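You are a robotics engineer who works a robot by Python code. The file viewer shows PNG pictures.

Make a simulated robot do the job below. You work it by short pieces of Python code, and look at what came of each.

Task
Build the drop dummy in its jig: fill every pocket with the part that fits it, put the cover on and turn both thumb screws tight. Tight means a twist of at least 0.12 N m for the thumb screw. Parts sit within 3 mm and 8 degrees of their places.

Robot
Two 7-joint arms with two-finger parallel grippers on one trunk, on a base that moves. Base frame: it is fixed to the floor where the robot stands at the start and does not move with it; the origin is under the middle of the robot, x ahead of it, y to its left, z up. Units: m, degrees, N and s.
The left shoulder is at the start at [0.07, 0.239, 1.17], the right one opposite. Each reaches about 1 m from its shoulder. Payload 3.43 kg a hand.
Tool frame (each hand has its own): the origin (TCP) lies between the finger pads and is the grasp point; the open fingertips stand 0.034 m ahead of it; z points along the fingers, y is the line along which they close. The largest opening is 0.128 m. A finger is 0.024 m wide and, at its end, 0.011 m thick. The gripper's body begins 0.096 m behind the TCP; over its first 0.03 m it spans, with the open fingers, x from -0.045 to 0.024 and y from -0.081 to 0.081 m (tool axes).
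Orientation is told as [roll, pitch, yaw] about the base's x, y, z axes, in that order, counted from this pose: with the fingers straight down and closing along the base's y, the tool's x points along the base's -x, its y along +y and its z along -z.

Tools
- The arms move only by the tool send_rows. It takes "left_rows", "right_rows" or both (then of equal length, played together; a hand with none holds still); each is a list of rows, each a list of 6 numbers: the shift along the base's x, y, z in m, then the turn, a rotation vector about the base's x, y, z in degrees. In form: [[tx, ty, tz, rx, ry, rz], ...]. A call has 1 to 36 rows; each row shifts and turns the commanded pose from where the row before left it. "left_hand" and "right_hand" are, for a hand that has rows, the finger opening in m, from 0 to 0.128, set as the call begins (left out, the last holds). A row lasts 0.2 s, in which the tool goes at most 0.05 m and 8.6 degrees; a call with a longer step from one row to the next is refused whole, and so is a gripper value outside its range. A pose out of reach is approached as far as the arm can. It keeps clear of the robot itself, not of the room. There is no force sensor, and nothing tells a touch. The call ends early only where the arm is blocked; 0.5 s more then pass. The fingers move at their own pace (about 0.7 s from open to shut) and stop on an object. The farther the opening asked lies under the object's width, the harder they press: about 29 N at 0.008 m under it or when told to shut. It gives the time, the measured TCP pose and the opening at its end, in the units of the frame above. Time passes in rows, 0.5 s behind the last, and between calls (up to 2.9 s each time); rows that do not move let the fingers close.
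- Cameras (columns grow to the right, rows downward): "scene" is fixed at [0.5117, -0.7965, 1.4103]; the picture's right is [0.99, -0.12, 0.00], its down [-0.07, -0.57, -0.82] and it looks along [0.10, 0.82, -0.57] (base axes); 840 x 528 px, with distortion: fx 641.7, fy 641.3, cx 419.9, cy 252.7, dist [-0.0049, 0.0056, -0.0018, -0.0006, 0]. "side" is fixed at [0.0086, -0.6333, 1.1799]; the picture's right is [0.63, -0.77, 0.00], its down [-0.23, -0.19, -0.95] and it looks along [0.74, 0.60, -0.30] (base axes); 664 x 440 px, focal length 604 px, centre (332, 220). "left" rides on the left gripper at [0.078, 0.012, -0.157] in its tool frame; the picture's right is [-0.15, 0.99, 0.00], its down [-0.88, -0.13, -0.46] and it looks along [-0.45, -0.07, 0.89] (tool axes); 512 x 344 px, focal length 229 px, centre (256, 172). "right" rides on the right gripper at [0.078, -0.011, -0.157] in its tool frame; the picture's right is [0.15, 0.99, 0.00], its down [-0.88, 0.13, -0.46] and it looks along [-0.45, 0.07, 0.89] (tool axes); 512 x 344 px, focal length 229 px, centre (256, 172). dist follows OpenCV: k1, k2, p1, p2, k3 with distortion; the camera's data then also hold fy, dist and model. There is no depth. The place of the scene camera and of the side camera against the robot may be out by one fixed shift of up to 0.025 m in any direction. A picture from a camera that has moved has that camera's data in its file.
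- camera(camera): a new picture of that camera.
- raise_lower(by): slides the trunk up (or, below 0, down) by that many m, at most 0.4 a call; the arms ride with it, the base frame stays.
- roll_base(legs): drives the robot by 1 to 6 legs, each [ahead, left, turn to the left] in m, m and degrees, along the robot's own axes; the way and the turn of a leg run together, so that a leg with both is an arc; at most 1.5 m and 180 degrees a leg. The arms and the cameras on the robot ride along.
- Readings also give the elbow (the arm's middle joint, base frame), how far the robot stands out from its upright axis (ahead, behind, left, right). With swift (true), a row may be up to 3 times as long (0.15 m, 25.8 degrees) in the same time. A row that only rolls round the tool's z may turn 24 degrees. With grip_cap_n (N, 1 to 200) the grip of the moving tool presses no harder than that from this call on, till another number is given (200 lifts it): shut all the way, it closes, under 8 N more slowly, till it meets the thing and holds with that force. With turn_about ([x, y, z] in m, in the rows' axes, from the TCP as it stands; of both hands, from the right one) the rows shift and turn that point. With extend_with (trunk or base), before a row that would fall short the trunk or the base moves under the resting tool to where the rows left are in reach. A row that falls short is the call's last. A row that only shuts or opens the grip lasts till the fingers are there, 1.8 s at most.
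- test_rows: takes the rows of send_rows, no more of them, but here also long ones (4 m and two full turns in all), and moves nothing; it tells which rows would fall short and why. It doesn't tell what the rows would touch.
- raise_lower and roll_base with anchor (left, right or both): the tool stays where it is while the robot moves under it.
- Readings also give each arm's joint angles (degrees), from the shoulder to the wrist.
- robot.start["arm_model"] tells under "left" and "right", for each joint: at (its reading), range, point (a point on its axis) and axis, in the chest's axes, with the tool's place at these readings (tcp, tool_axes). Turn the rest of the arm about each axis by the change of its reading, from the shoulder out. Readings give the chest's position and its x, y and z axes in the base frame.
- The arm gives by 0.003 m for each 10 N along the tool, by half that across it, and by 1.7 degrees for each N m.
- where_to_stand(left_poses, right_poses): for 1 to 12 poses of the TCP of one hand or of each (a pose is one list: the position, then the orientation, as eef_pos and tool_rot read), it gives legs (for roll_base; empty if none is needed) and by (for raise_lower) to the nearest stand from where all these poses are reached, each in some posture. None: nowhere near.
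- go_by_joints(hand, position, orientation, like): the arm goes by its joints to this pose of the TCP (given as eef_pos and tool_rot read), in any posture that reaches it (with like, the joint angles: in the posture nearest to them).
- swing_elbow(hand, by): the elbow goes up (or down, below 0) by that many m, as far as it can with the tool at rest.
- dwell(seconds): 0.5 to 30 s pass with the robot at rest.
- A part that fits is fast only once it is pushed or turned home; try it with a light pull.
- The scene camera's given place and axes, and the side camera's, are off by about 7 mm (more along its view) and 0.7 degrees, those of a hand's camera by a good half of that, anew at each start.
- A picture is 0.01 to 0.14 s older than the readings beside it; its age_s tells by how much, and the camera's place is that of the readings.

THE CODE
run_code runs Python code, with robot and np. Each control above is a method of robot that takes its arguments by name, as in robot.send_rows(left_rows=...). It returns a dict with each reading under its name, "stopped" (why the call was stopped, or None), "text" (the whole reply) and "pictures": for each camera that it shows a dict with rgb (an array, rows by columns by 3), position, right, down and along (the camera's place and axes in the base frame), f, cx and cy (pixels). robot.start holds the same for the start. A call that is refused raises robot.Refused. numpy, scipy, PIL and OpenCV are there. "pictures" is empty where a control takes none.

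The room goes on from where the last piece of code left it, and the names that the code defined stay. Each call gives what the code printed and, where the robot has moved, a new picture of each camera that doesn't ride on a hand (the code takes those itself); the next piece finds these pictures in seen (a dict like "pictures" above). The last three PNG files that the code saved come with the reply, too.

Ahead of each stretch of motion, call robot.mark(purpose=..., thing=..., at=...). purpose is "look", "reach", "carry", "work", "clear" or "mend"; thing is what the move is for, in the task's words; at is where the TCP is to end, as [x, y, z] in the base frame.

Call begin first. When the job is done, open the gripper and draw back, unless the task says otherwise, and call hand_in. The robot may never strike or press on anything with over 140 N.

Request:
begin()

```text
The code runs in /workdir/runs/start0.
t: 0.0
left_eef_pos: [0.6385, 0.0701, 1.0553]
left_tool_rot: [0.2, 0.1, 0.1]
left_width: 0.128
left_joint angles: [93.3, 20.4, -75.6, 87.5, -87.6, 105.6, -112.1]
left_elbow: [0.4828, 0.3594, 1.2037]
right_eef_pos: [0.457, -0.3936, 1.1274]
right_tool_rot: [0.1, 0.1, -0.1]
right_width: 0.1282
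right_joint angles: [-15.6, 127.5, 23.7, 118.2, -56.1, 77.0, -142.7]
right_elbow: [0.1717, -0.573, 1.4244]
trunk travel left (down, up): [-0.65, 0.29]
robot x, y, heading: [-0.0022, -0.0016, 0.1]
stands out: [0.689, 0.299, 0.436, 0.662]
chest position: [0.0045, -0.0008, 1.1692]
chest axes: [[1.0, 0.0, -0.0038], [0.0, 1.0, 0.0012], [0.0038, -0.0012, 1.0]]
at 0 s; pictures: scene, side
```

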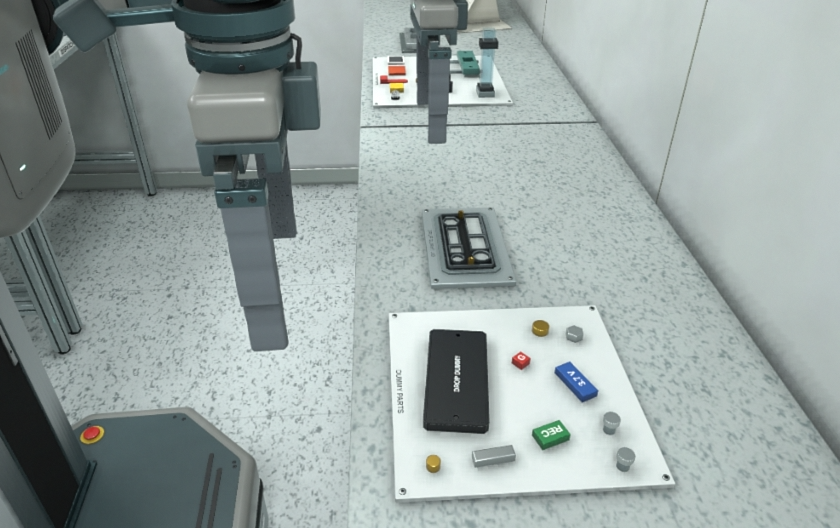

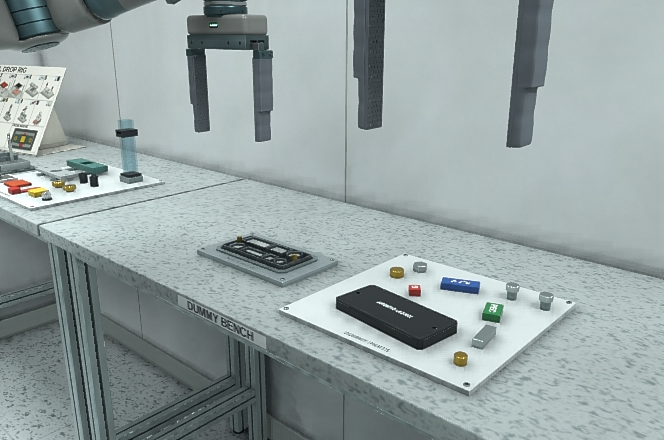

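```python
import numpy as np, cv2
from PIL import Image
print(robot.start.keys())
for k,v in robot.start.items():
    if k not in('pictures','text'): print(k,v)
P={}
for c in ['scene','side','left','right']:
    r=robot.camera(camera=c)
    p=r['pictures'][c]; P[c]=p
    print(c,{k:v for k,v in p.items() if k!='rgb'})
def save(img,name,s=1,box=None):
    if box is not None:
        x0,y0,x1,y1=box; img=img[y0:y1,x0:x1]
    im=Image.fromarray(np.asarray(img).astype(np.uint8))
    im=im.resize((int(im.width*s),int(im.height*s)),Image.BICUBIC)
    im.save(name)
save(P['left']['rgb'],'l.png',2)
save(P['right']['rgb'],'r.png',2)
save(P['scene']['rgb'],'s.png',3,(370,180,700,520))
```

```text
dict_keys(['stopped', 'text', 't', 'left_eef_pos', 'left_tool_rot', 'left_width', 'left_joint angles', 'left_elbow', 'right_eef_pos', 'right_tool_rot', 'right_width', 'right_joint angles', 'right_elbow', 'trunk travel left (down, up)', 'robot x, y, heading', 'stands out', 'chest position', 'chest axes', 'pictures', 'arm_model'])
stopped None
t 0.0
left_eef_pos [0.6385, 0.0701, 1.0553]
left_tool_rot [0.2, 0.1, 0.1]
left_width 0.128
left_joint angles [93.3, 20.4, -75.6, 87.5, -87.6, 105.6, -112.1]
left_elbow [0.4828, 0.3594, 1.2037]
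right_eef_pos [0.457, -0.3936, 1.1274]
right_tool_rot [0.1, 0.1, -0.1]
right_width 0.1282
right_joint angles [-15.6, 127.5, 23.7, 118.2, -56.1, 77.0, -142.7]
right_elbow [0.1717, -0.573, 1.4244]
trunk travel left (down, up) [-0.65, 0.29]
robot x, y, heading [-0.0022, -0.0016, 0.1]
stands out [0.689, 0.299, 0.436, 0.662]
chest position [0.0045, -0.0008, 1.1692]
chest axes [[1.0, 0.0, -0.0038], [0.0, 1.0, 0.0012], [0.0038, -0.0012, 1.0]]
arm_model {'left': {'at': [93.33, 20.36, -75.6, 87.53, -87.6, 105.59, -112.13], 'range': [[-66.0, 170.0], [-23.0, 147.0], [-147.0, 147.0], [2.0, 144.0], [-164.0, 164.0], [-115.0, 115.0], [-172.0, 172.0]], 'point': [[0.0656, 0.1647, 0.0004], [0.0656, 0.2408, 0.0003], [0.1858, 0.2855, 0.0077], [0.4769, 0.3602, 0.0338], [0.5459, 0.2768, 0.0646], [0.6285, 0.0727, 0.1269], [0.6288, 0.0726, 0.0719]], 'axis': [[0.0, -1.0, 0.0012], [-0.0618, 0.0012, 0.9981], [-0.9358, -0.3479, -0.0575], [0.1462, -0.2343, -0.9611], [-0.361, 0.8919, -0.2723], [0.9264, 0.3766, 0.0055], [-0.0065, 0.0014, 1.0]], 'slides': [False, False, False, False, False, False, False], 'tcp': [0.63, 0.0723, -0.1091], 'tool_axes': [[-1.0, 0.0001, -0.0065], [0.0001, 1.0, -0.0014], [0.0065, -0.0014, -1.0]]}, 'right': {'at': [-15.56, 127.46, 23.68, 118.24, -56.09, 76.99, -142.68], 'range': [[-66.0, 170.0], [-23.0, 147.0], [-147.0, 147.0], [2.0, 144.0], [-164.0, 164.0], [-115.0, 115.0], [-172.0, 172.0]], 'point': [[0.0656, -0.1619, 0.0008], [0.0656, -0.2381, 0.0009], [0.0862, -0.34, 0.0764], [0.1661, -0.5698, 0.2547], [0.2692, -0.5253, 0.2488], [0.4469, -0.3901, 0.1982], [0.4473, -0.3902, 0.1433]], 'axis': [[0.0, -1.0, 0.0012], [-0.9644, 0.0003, 0.2645], [0.1609, -0.7931, 0.5875], [-0.195, 0.5579, 0.8066], [0.7762, 0.5906, -0.2208], [-0.6064, 0.7951, -0.005], [0.0066, -0.0013, -1.0]], 'slides':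 [False, False, False, False, False, False, False], 'tcp': [0.4485, -0.3904, -0.0377], 'tool_axes': [[-1.0, -0.0002, -0.0066], [-0.0002, 1.0, -0.0013], [0.0066, -0.0013, -1.0]]}}
scene {'position': array([ 0.5117, -0.7965,  1.4103]), 'right': array([ 0.9932, -0.1162,  0.    ]), 'down': array([-0.0663, -0.5665, -0.8214]), 'along': array([ 0.0955,  0.8158, -0.5704]), 'f': 641.7, 'cx': 419.9, 'cy': 252.7, 'fy': 641.3, 'dist': array([-0.0049,  0.0056, -0.0018, -0.0006,  0.    ]), 'model': 'radial', 'age_s': 0.087}
side {'position': array([ 0.0086, -0.6333,  1.1799]), 'right': array([ 0.6332, -0.774 ,  0.    ]), 'down': array([-0.2329, -0.1905, -0.9537]), 'along': array([ 0.7381,  0.6039, -0.3009]), 'f': 604.4, 'cx': 332.0, 'cy': 220.0, 'age_s': 0.084}
left {'position': array([0.5604, 0.0809, 1.2128]), 'right': array([ 1.454e-01,  9.894e-01, -2.000e-04]), 'down': array([ 0.8808, -0.1293,  0.4555]), 'along': array([ 0.4506, -0.0664, -0.8903]), 'f': 229.1, 'cx': 256.0, 'cy': 172.0, 'age_s': 0.095}
right {'position': array([ 0.3799, -0.4038,  1.2832]), 'right': array([-0.1464,  0.9892,  0.0012]), 'down': array([0.881 , 0.1298, 0.4551]), 'along': array([ 0.45  ,  0.0678, -0.8904]), 'f': 229.1, 'cx': 256.0, 'cy': 172.0, 'age_s': 0.071}
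at 0 s; pictures: l.png, r.png, s.png
```

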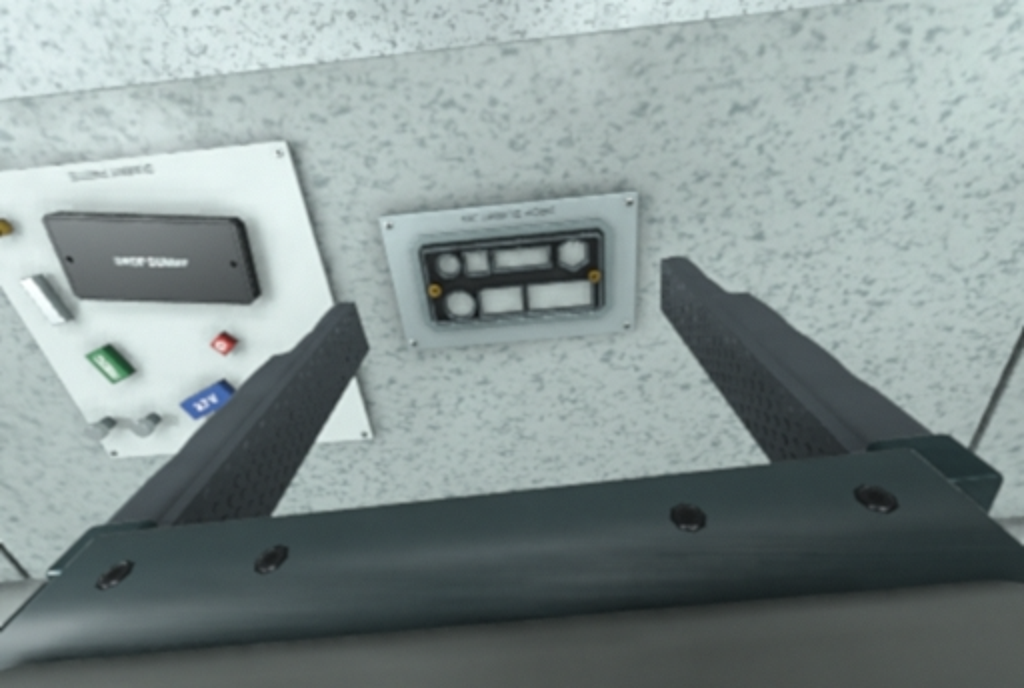

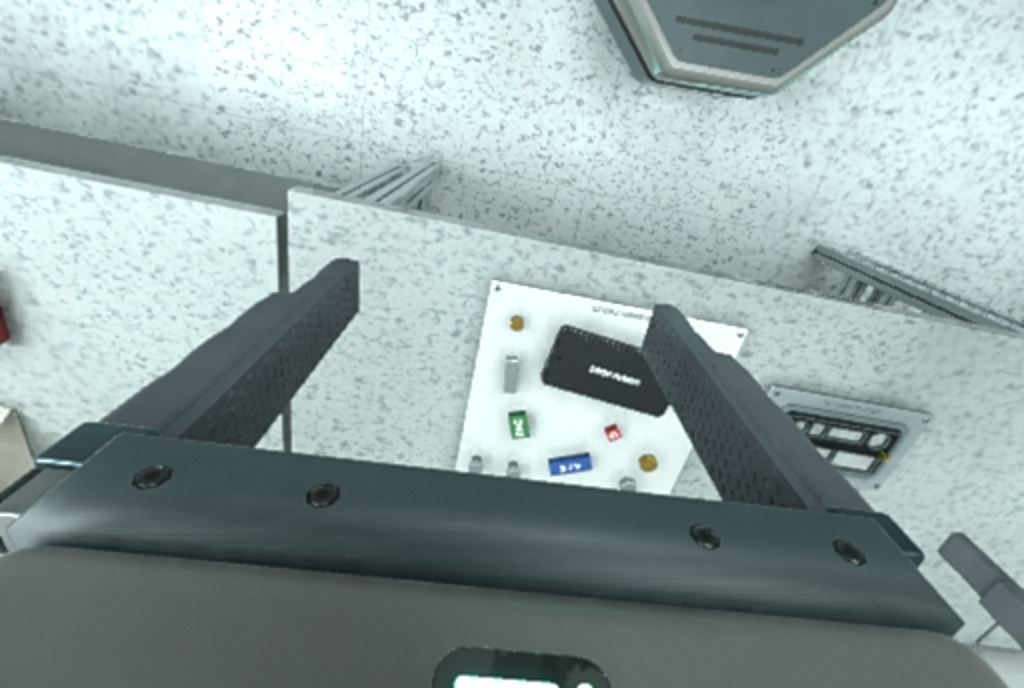

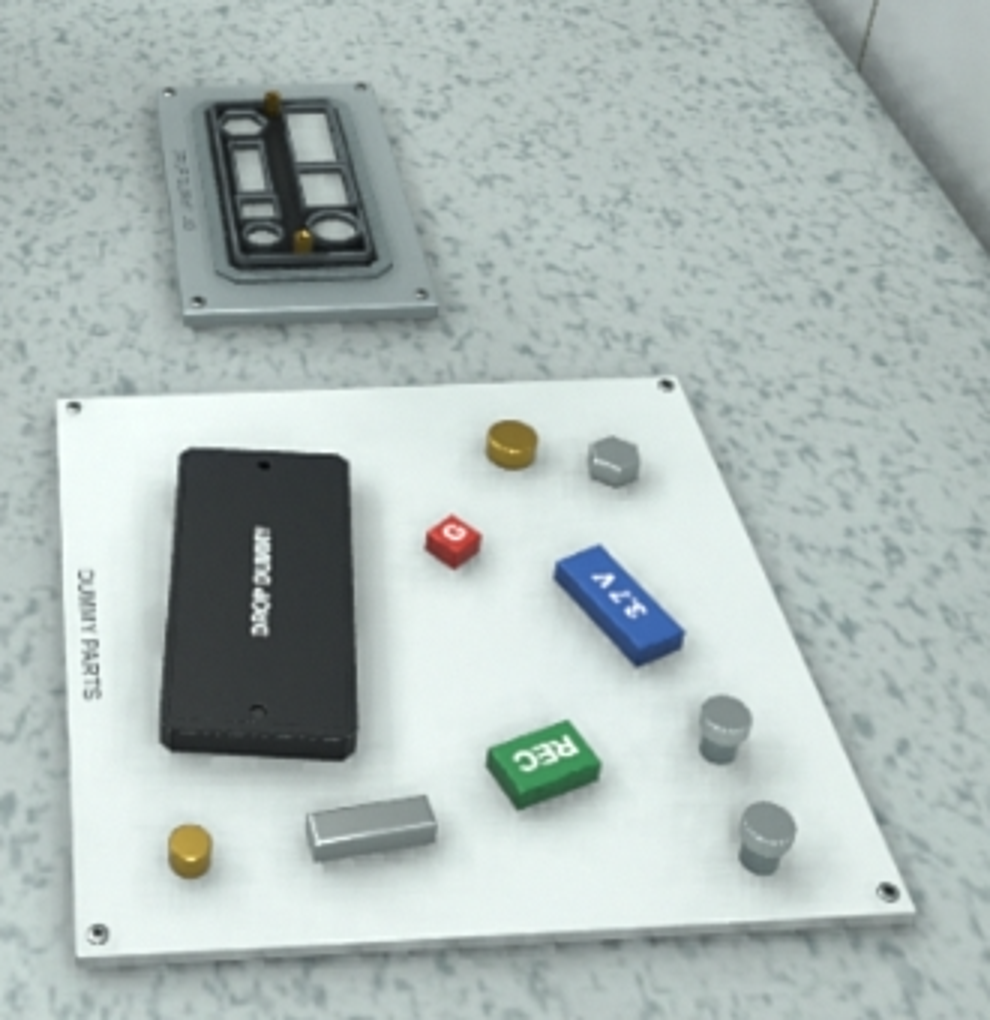

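```python
save(P['scene']['rgb'],'a.png',10,(410,195,525,295))
save(P['side']['rgb'],'b.png',7,(190,220,345,295))
save(P['left']['rgb'],'c.png',8,(180,85,330,185))
```

```text
at 0 s; pictures: a.png, b.png, c.png
```

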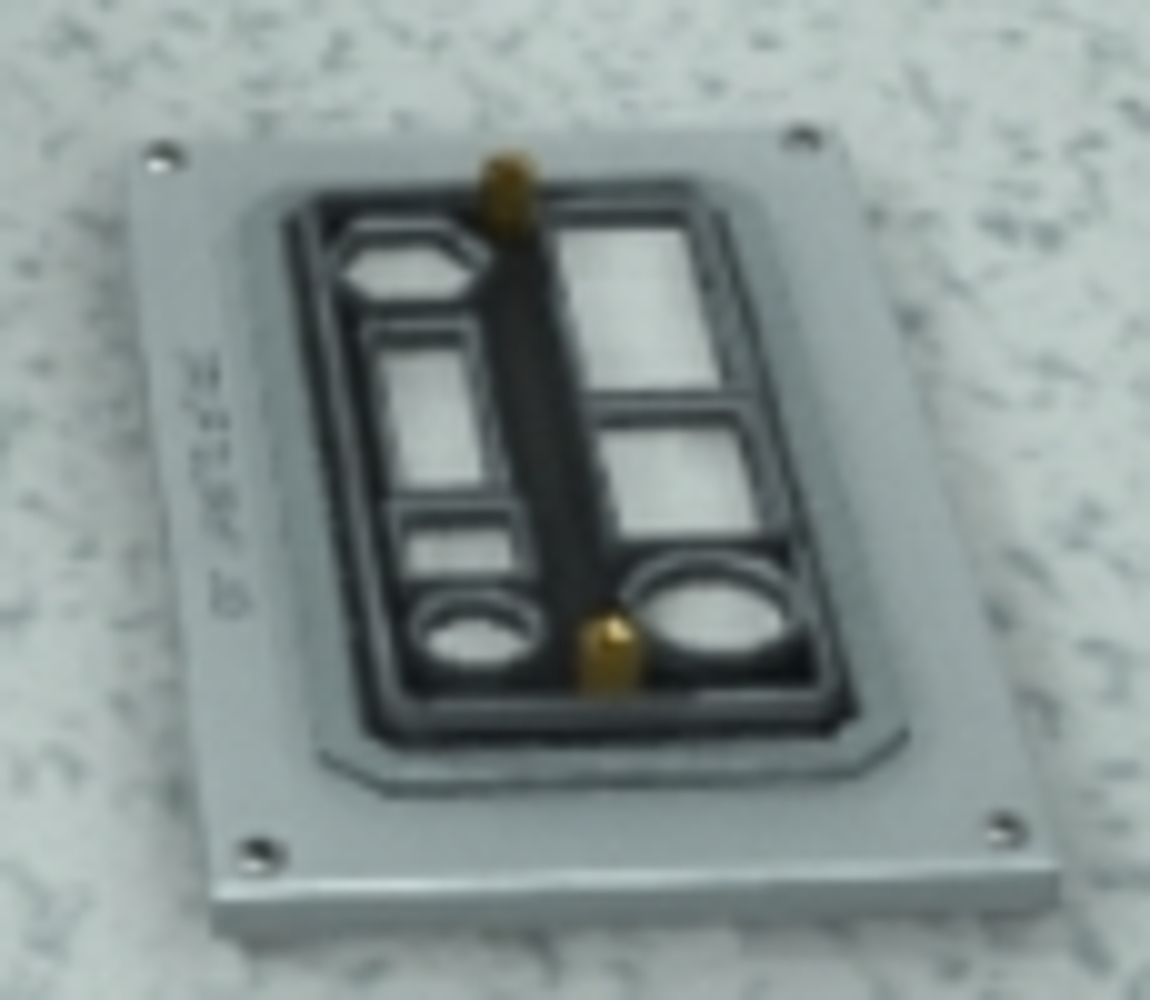

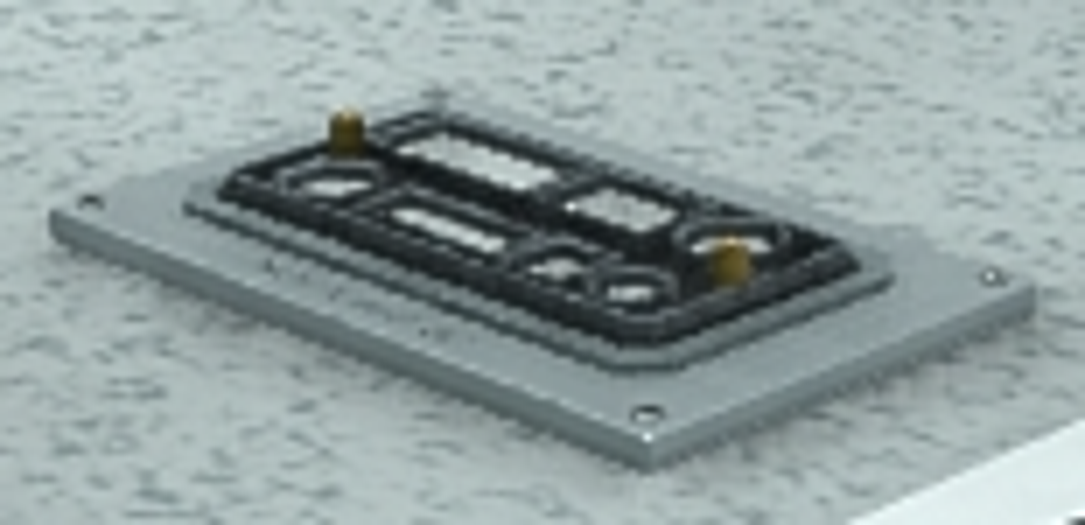

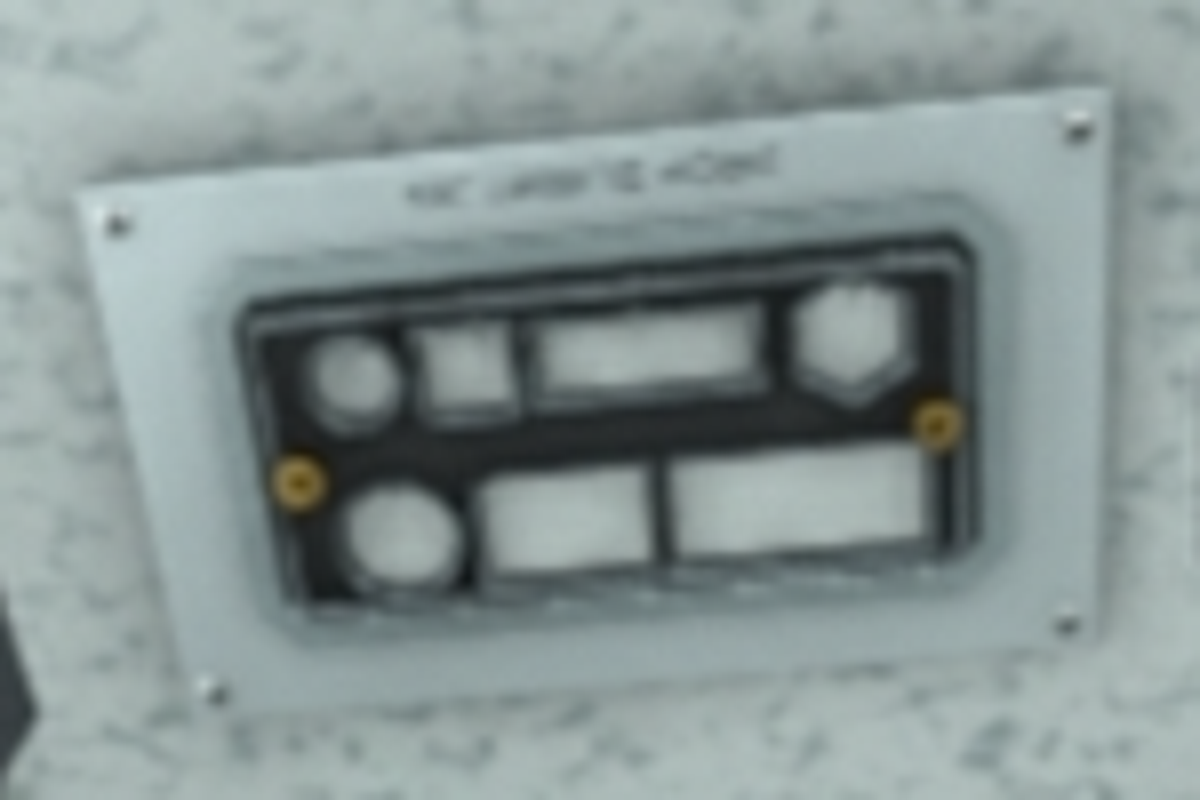

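```python
save(P['scene']['rgb'],'a.png',6,(500,300,690,495))
save(P['side']['rgb'],'b.png',4,(270,240,590,400))
save(P['right']['rgb'],'c.png',7,(220,130,385,255))
```

```text
at 0 s; pictures: a.png, b.png, c.png
```

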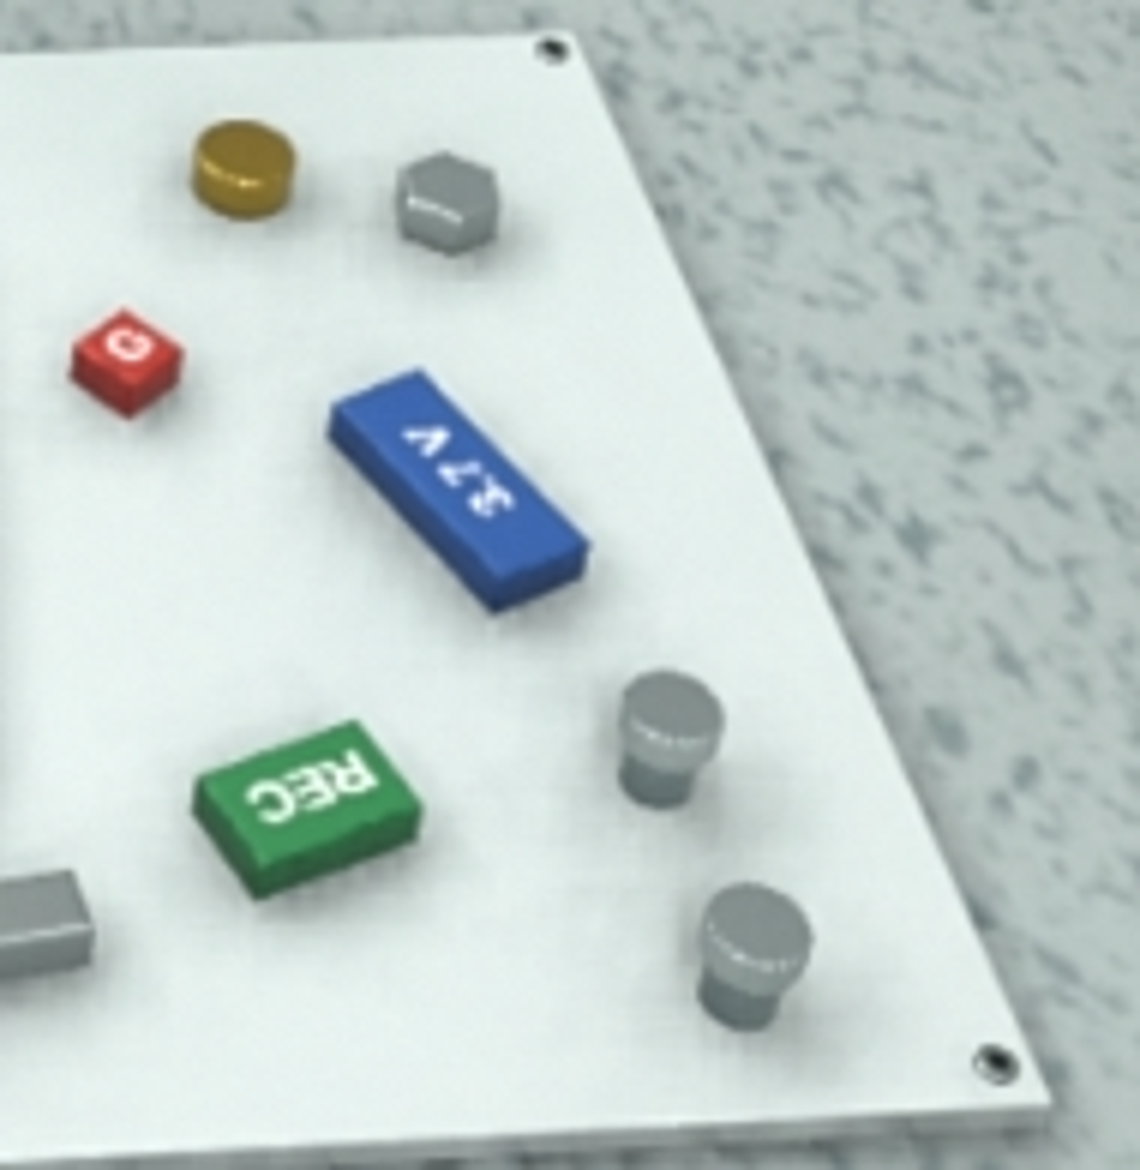

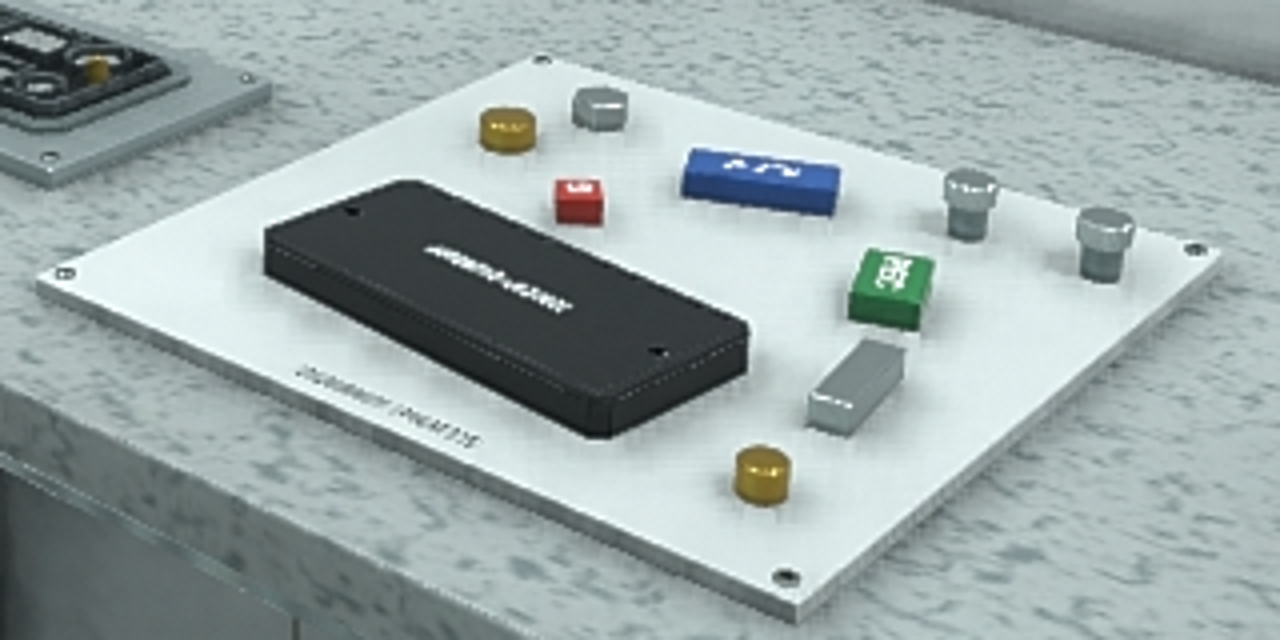

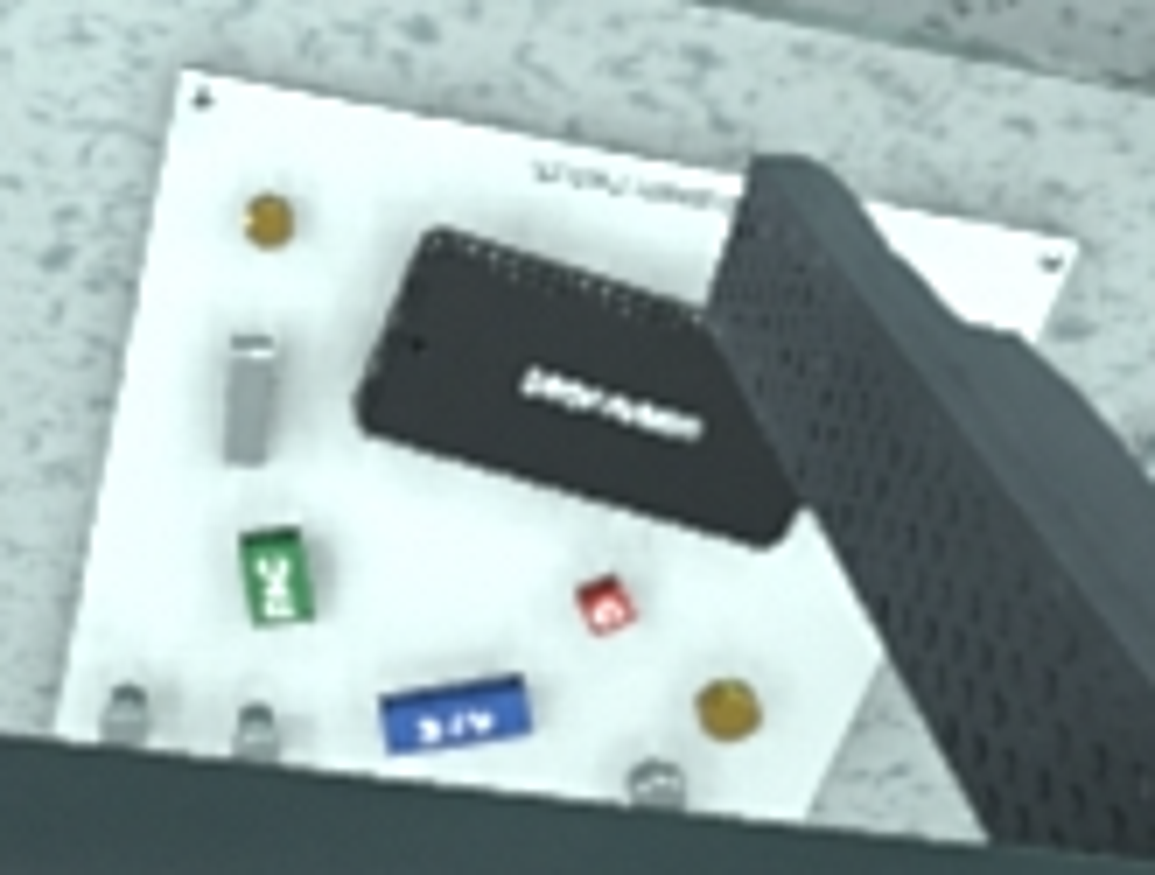

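```python
from scipy.spatial.transform import Rotation as Rot
from scipy.optimize import least_squares
def camR(p):
    M=np.stack([p['right'],p['down'],p['along']],1).astype(float)
    u,s,vt=np.linalg.svd(M); return u@vt
def proj(p,X,d=None):
    R=camR(p); c=np.array(p['position'],float)
    if d is not None:
        c=c+R@d[:3]; R=R@Rot.from_rotvec(d[3:6]).as_matrix()
    q=(np.atleast_2d(X)-c)@R
    x=q[:,0]/q[:,2]; y=q[:,1]/q[:,2]
    if 'dist' in p:
        k1,k2,p1,p2,k3=p['dist']; r2=x*x+y*y; k=1+k1*r2+k2*r2**2+k3*r2**3
        x,y=x*k+2*p1*x*y+p2*(r2+2*x*x), y*k+p1*(r2+2*y*y)+2*p2*x*y
    return np.stack([p['f']*x+p['cx'],p.get('fy',p['f'])*y+p['cy']],1)
def ray(p,uv,d=None):
    R=camR(p); c=np.array(p['position'],float)
    if d is not None:
        c=c+R@d[:3]; R=R@Rot.from_rotvec(d[3:6]).as_matrix()
    x0=(uv[0]-p['cx'])/p['f']; y0=(uv[1]-p['cy'])/p.get('fy',p['f']); x,y=x0,y0
    if 'dist' in p:
        k1,k2,p1,p2,k3=p['dist']
        for _ in range(5):
            r2=x*x+y*y; k=1+k1*r2+k2*r2**2+k3*r2**3
            x,y=(x0-(2*p1*x*y+p2*(r2+2*x*x)))/k,(y0-(p1*(r2+2*y*y)+2*p2*x*y))/k
    v=R@np.array([x,y,1.]); return c,v/np.linalg.norm(v)
def onz(p,uv,z,d=None):
    c,v=ray(p,uv,d); return c+v*(z-c[2])/v[2]
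def tri(rs):
    A=np.zeros((3,3));b=np.zeros(3)
    for c,v in rs:
        M=np.eye(3)-np.outer(v,v);A+=M;b+=M@c
    return np.linalg.solve(A,b)
def cv(pt,s,o): return (o[0]+pt[0]/s,o[1]+pt[1]/s)
OBS=[]
def add(view,s,o,dct):
    for k,v in dct.items(): OBS.append((view,k,cv(v,s,o)))
add('scene',10,(410,195),dict(jA=(163,158),jB=(803,138),jC=(261,855),jD=(1003,830),bP=(510,168),bM=(610,632)))
add('side',7,(190,220),dict(jA=(91,203),jB=(437,98),jC=(647,414),jD=(991,276),bP=(346,116),bM=(731,246)))
add('left',8,(180,85),dict(jC=(116,222),jA=(1077,126),jD=(212,691),jB=(1066,625),bM=(299,483),bP=(937,425)))
add('scene',3,(370,180),dict(tA=(73,407),tB=(666,384),tC=(97,934),tD=(887,891),hP=(264,465),hM=(257,711)))
add('side',4,(270,240),dict(tA=(65,273),tB=(542,60),tC=(786,576),tD=(1195,249),hP=(352,211),hM=(658,351)))
add('right',7,(220,130),dict(tC=(203,97),tA=(1051,263),hM=(418,345)))
add('left',2,(0,0),dict(tA=(280,153),tB=(366,435),tD=(114,453),hP=(234,264),hM=(70,259)))
names=sorted({k for _,k,_ in OBS})
for n in names:
    rs=[ray(P[v],uv) for v,k,uv in OBS if k==n]
    X=tri(rs); print(n,X.round(4),[ (v,(proj(P[v],X)[0]-uv).round(1)) for v,k,uv in OBS if k==n])
save(P['left']['rgb'],'a.png',6,(0,60,200,240))
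save(P['right']['rgb'],'b.png',10,(370,180,480,260))
save(P['scene']['rgb'],'c.png',6,(380,300,560,505))
```

```text
bM [ 0.6855 -0.0034  0.8344] [('scene', array([0.9, 2.4])), ('side', array([ 1.4, -3.3])), ('left', array([ 1.2, -2.8]))]
bP [0.6931 0.1356 0.8336] [('scene', array([0.6, 2.5])), ('side', array([ 1.6, -2.8])), ('left', array([ 1.6, -2.7]))]
hM [ 0.6143 -0.3083  0.831 ] [('scene', array([3.4, 2.5])), ('side', array([ 4.1, -3. ])), ('right', array([ 2.8, -1.4])), ('left', array([-0.5, -2.2]))]
hP [ 0.6379 -0.1687  0.8308] [('scene', array([1.2, 1.6])), ('side', array([ 1.7, -3.2])), ('left', array([ 1.1, -3. ]))]
jA [0.638  0.1708 0.8175] [('scene', array([0.9, 2.8])), ('side', array([ 1.3, -2.8])), ('left', array([ 1.7, -2.9]))]
jB [0.7521 0.165  0.8175] [('scene', array([0.7, 2.6])), ('side', array([ 1.6, -3.2])), ('left', array([ 1.6, -2.8]))]
jC [ 0.6273 -0.0323  0.8186] [('scene', array([1. , 2.2])), ('side', array([ 1.8, -3.2])), ('left', array([ 1.2, -3.2]))]
jD [ 0.7394 -0.0388  0.8191] [('scene', array([0.3, 1.7])), ('side', array([ 2. , -3.1])), ('left', array([ 1.4, -2.6]))]
tA [ 0.561  -0.1069  0.816 ] [('scene', array([3.5, 3.6])), ('side', array([ 4. , -2.8])), ('right', array([ 3.9, -2. ])), ('left', array([-0.2, -2.1]))]
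tB [ 0.8421 -0.1173  0.8156] [('scene', array([0.6, 1.2])), ('side', array([ 1.4, -2.9])), ('left', array([ 1. , -2.4]))]
tC [ 0.5434 -0.3887  0.8184] [('scene', array([2.4, 1.7])), ('side', array([ 4.1, -2.9])), ('right', array([ 2.5, -2.6]))]
tD [ 0.827  -0.3998  0.815 ] [('scene', array([ 0.6, -0.1])), ('side', array([ 1.8, -2.4])), ('left', array([ 1.3, -2.1]))]
at 0 s; pictures: a.png, b.png, c.png
```

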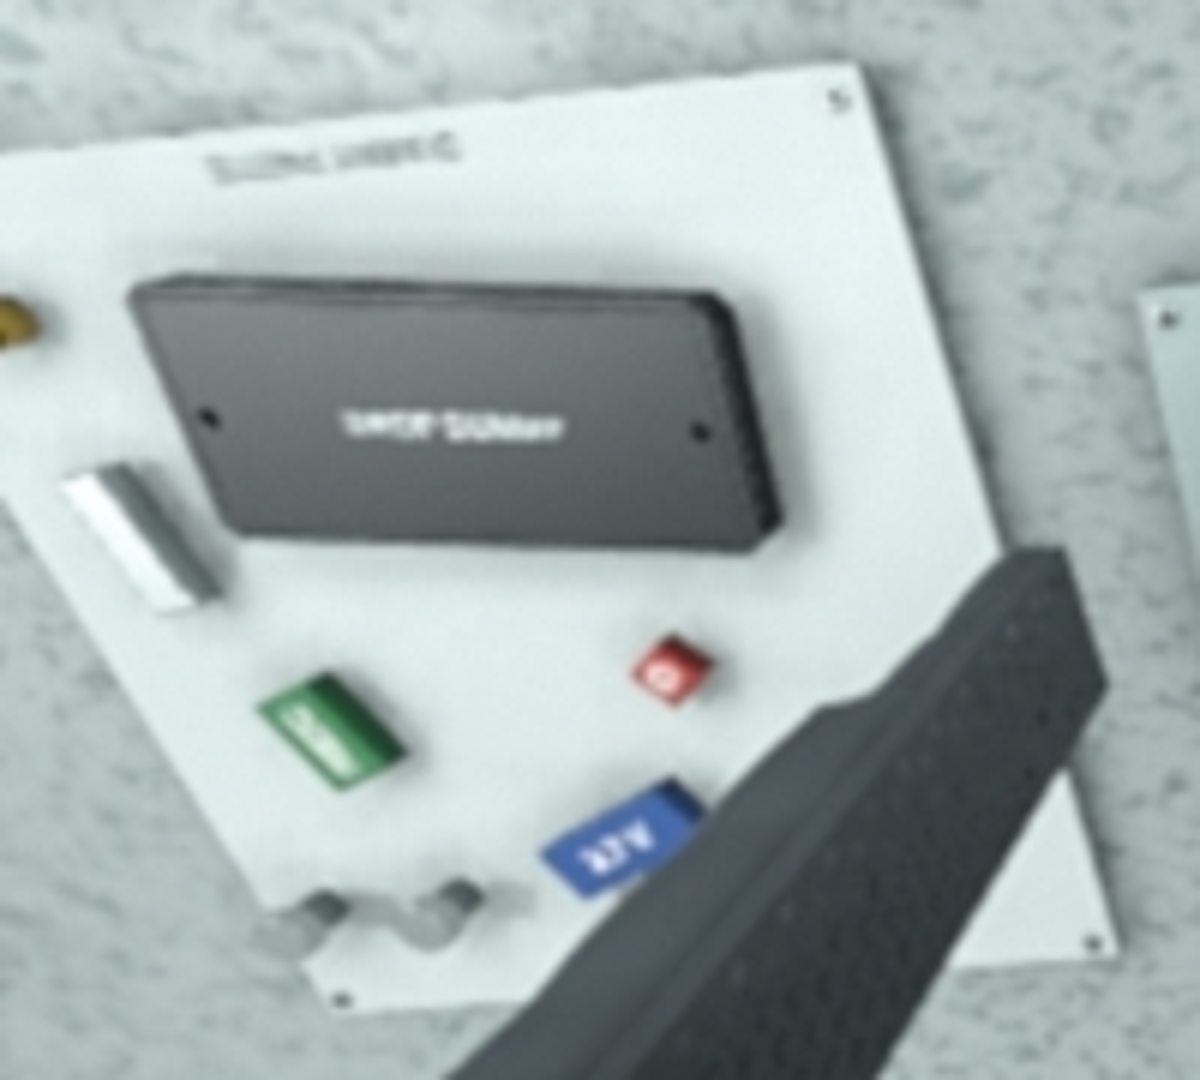

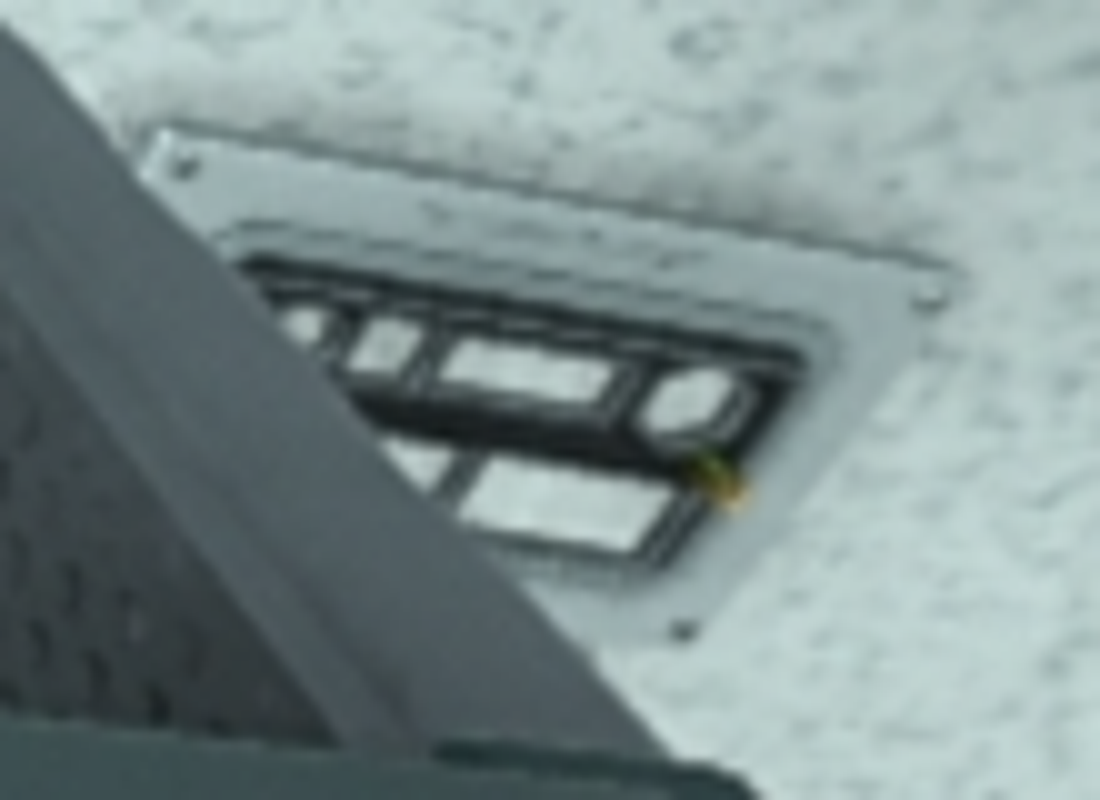

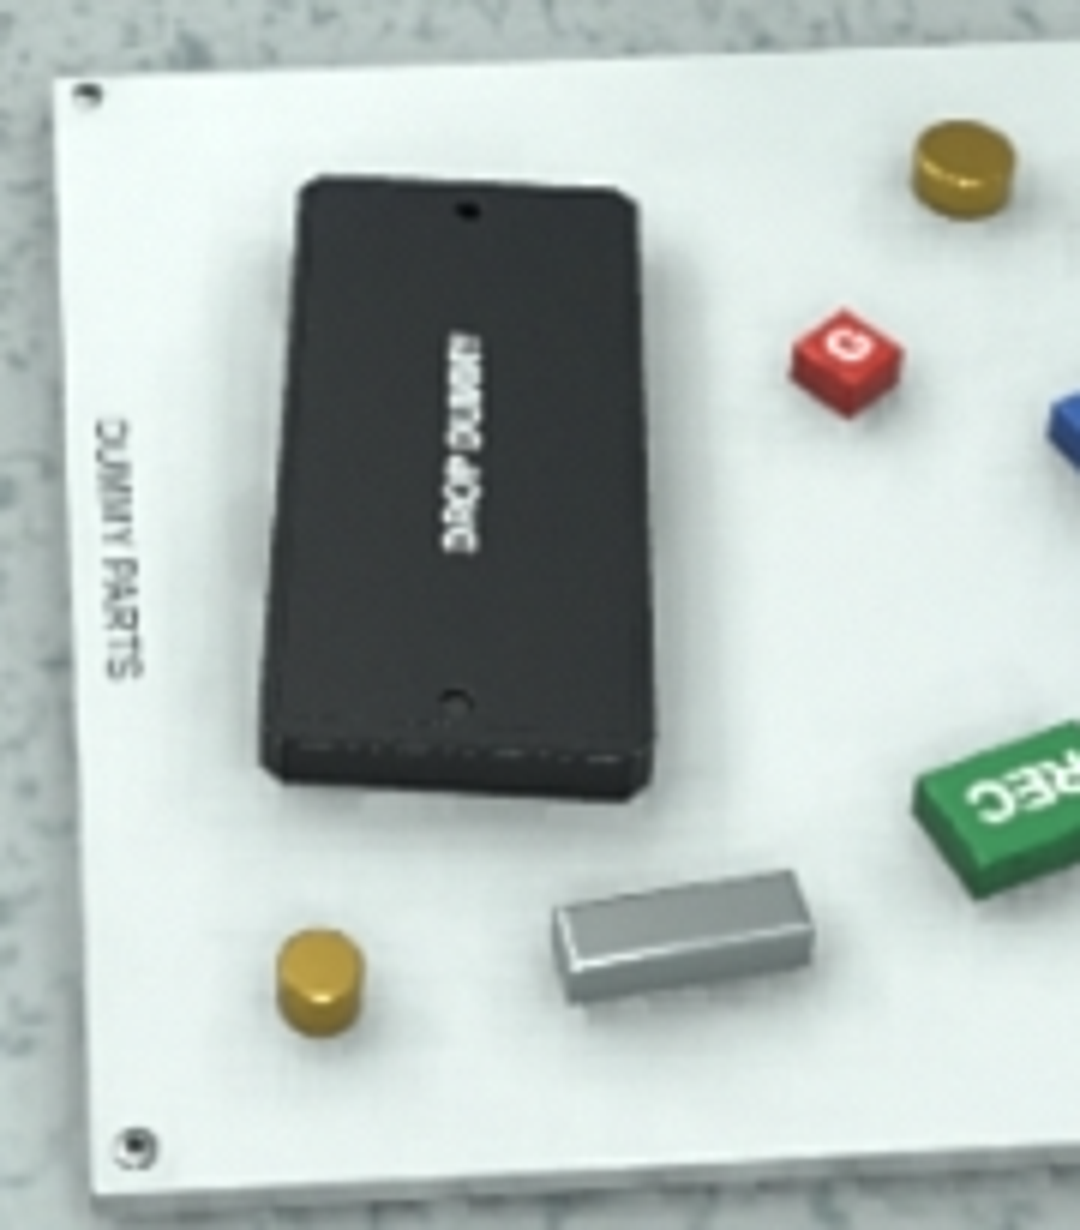

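```python
R0=np.array([[-1,0,0],[0,1,0],[0,0,-1.]])
def toolR(rpy): return Rot.from_euler('xyz',rpy,degrees=True).as_matrix()@R0
S0=robot.start
def crop(p,box,s,pts=None,lines=None,d=None,col=(255,0,0),gamma=1):
    x0,y0,x1,y1=box
    img=p['rgb'][y0:y1,x0:x1]
    if gamma!=1: img=(255*(img/255.)**gamma).astype(np.uint8)
    im=np.array(Image.fromarray(img).resize(((x1-x0)*s,(y1-y0)*s),Image.BICUBIC))
    def tr(X): return ((proj(p,X,d)-[x0,y0])*s-0.5)
    if pts is not None:
        for q in tr(np.array(pts)): cv2.circle(im,tuple((q*16).round().astype(int)),3*16,col,1,cv2.LINE_AA,4)
    if lines is not None:
        for L in lines:
            q=(tr(np.array(L))*16).round().astype(np.int32); cv2.polylines(im,[q],False,col,1,cv2.LINE_AA,4)
    return im
def fingerlines(pos,R,w):
    Ls=[]
    for sg in(1,-1):
        a=sg*w/2;b=sg*(w/2+.011)
        Ls.append([[.012,a,.034],[-.012,a,.034],[-.012,b,.034],[.012,b,.034],[.012,a,.034]])
        for x in(.012,-.012):
            for y in (a,b): Ls.append([[x,y,.034],[x,y,-.02]])
    return [np.array(L)@R.T+pos for L in Ls]
def hs(ims):
    h=max(i.shape[0] for i in ims)
    return np.hstack([np.pad(i,((0,h-i.shape[0]),(0,4),(0,0))) for i in ims])
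def vs(ims):
    w=max(i.shape[1] for i in ims)
    return np.vstack([np.pad(i,((0,4),(0,w-i.shape[1]),(0,0))) for i in ims])
FL=fingerlines(np.array(S0['left_eef_pos']),toolR(S0['left_tool_rot']),.128)
FR=fingerlines(np.array(S0['right_eef_pos']),toolR(S0['right_tool_rot']),.128)
Image.fromarray(vs([hs([crop(P['left'],(145,135,205,195),9,lines=FL,gamma=.6),crop(P['left'],(315,115,375,175),9,lines=FL,gamma=.6)]),hs([crop(P['right'],(140,115,200,175),9,lines=FR,gamma=.6),crop(P['right'],(305,140,365,200),9,lines=FR,gamma=.6)])])).save('a.png')
Image.fromarray(hs([crop(P['scene'],(230,200,320,370),6,lines=FR,gamma=.7),crop(P['scene'],(400,70,470,160),8,lines=FL,gamma=.7)])).save('b.png')
Image.fromarray(vs([crop(P['side'],(175,90,295,160),8,lines=FL,gamma=.7),crop(P['side'],(340,80,560,165),6,lines=FR,gamma=.7)])).save('c.png')
```

```text
at 0 s; pictures: a.png, b.png, c.png
```

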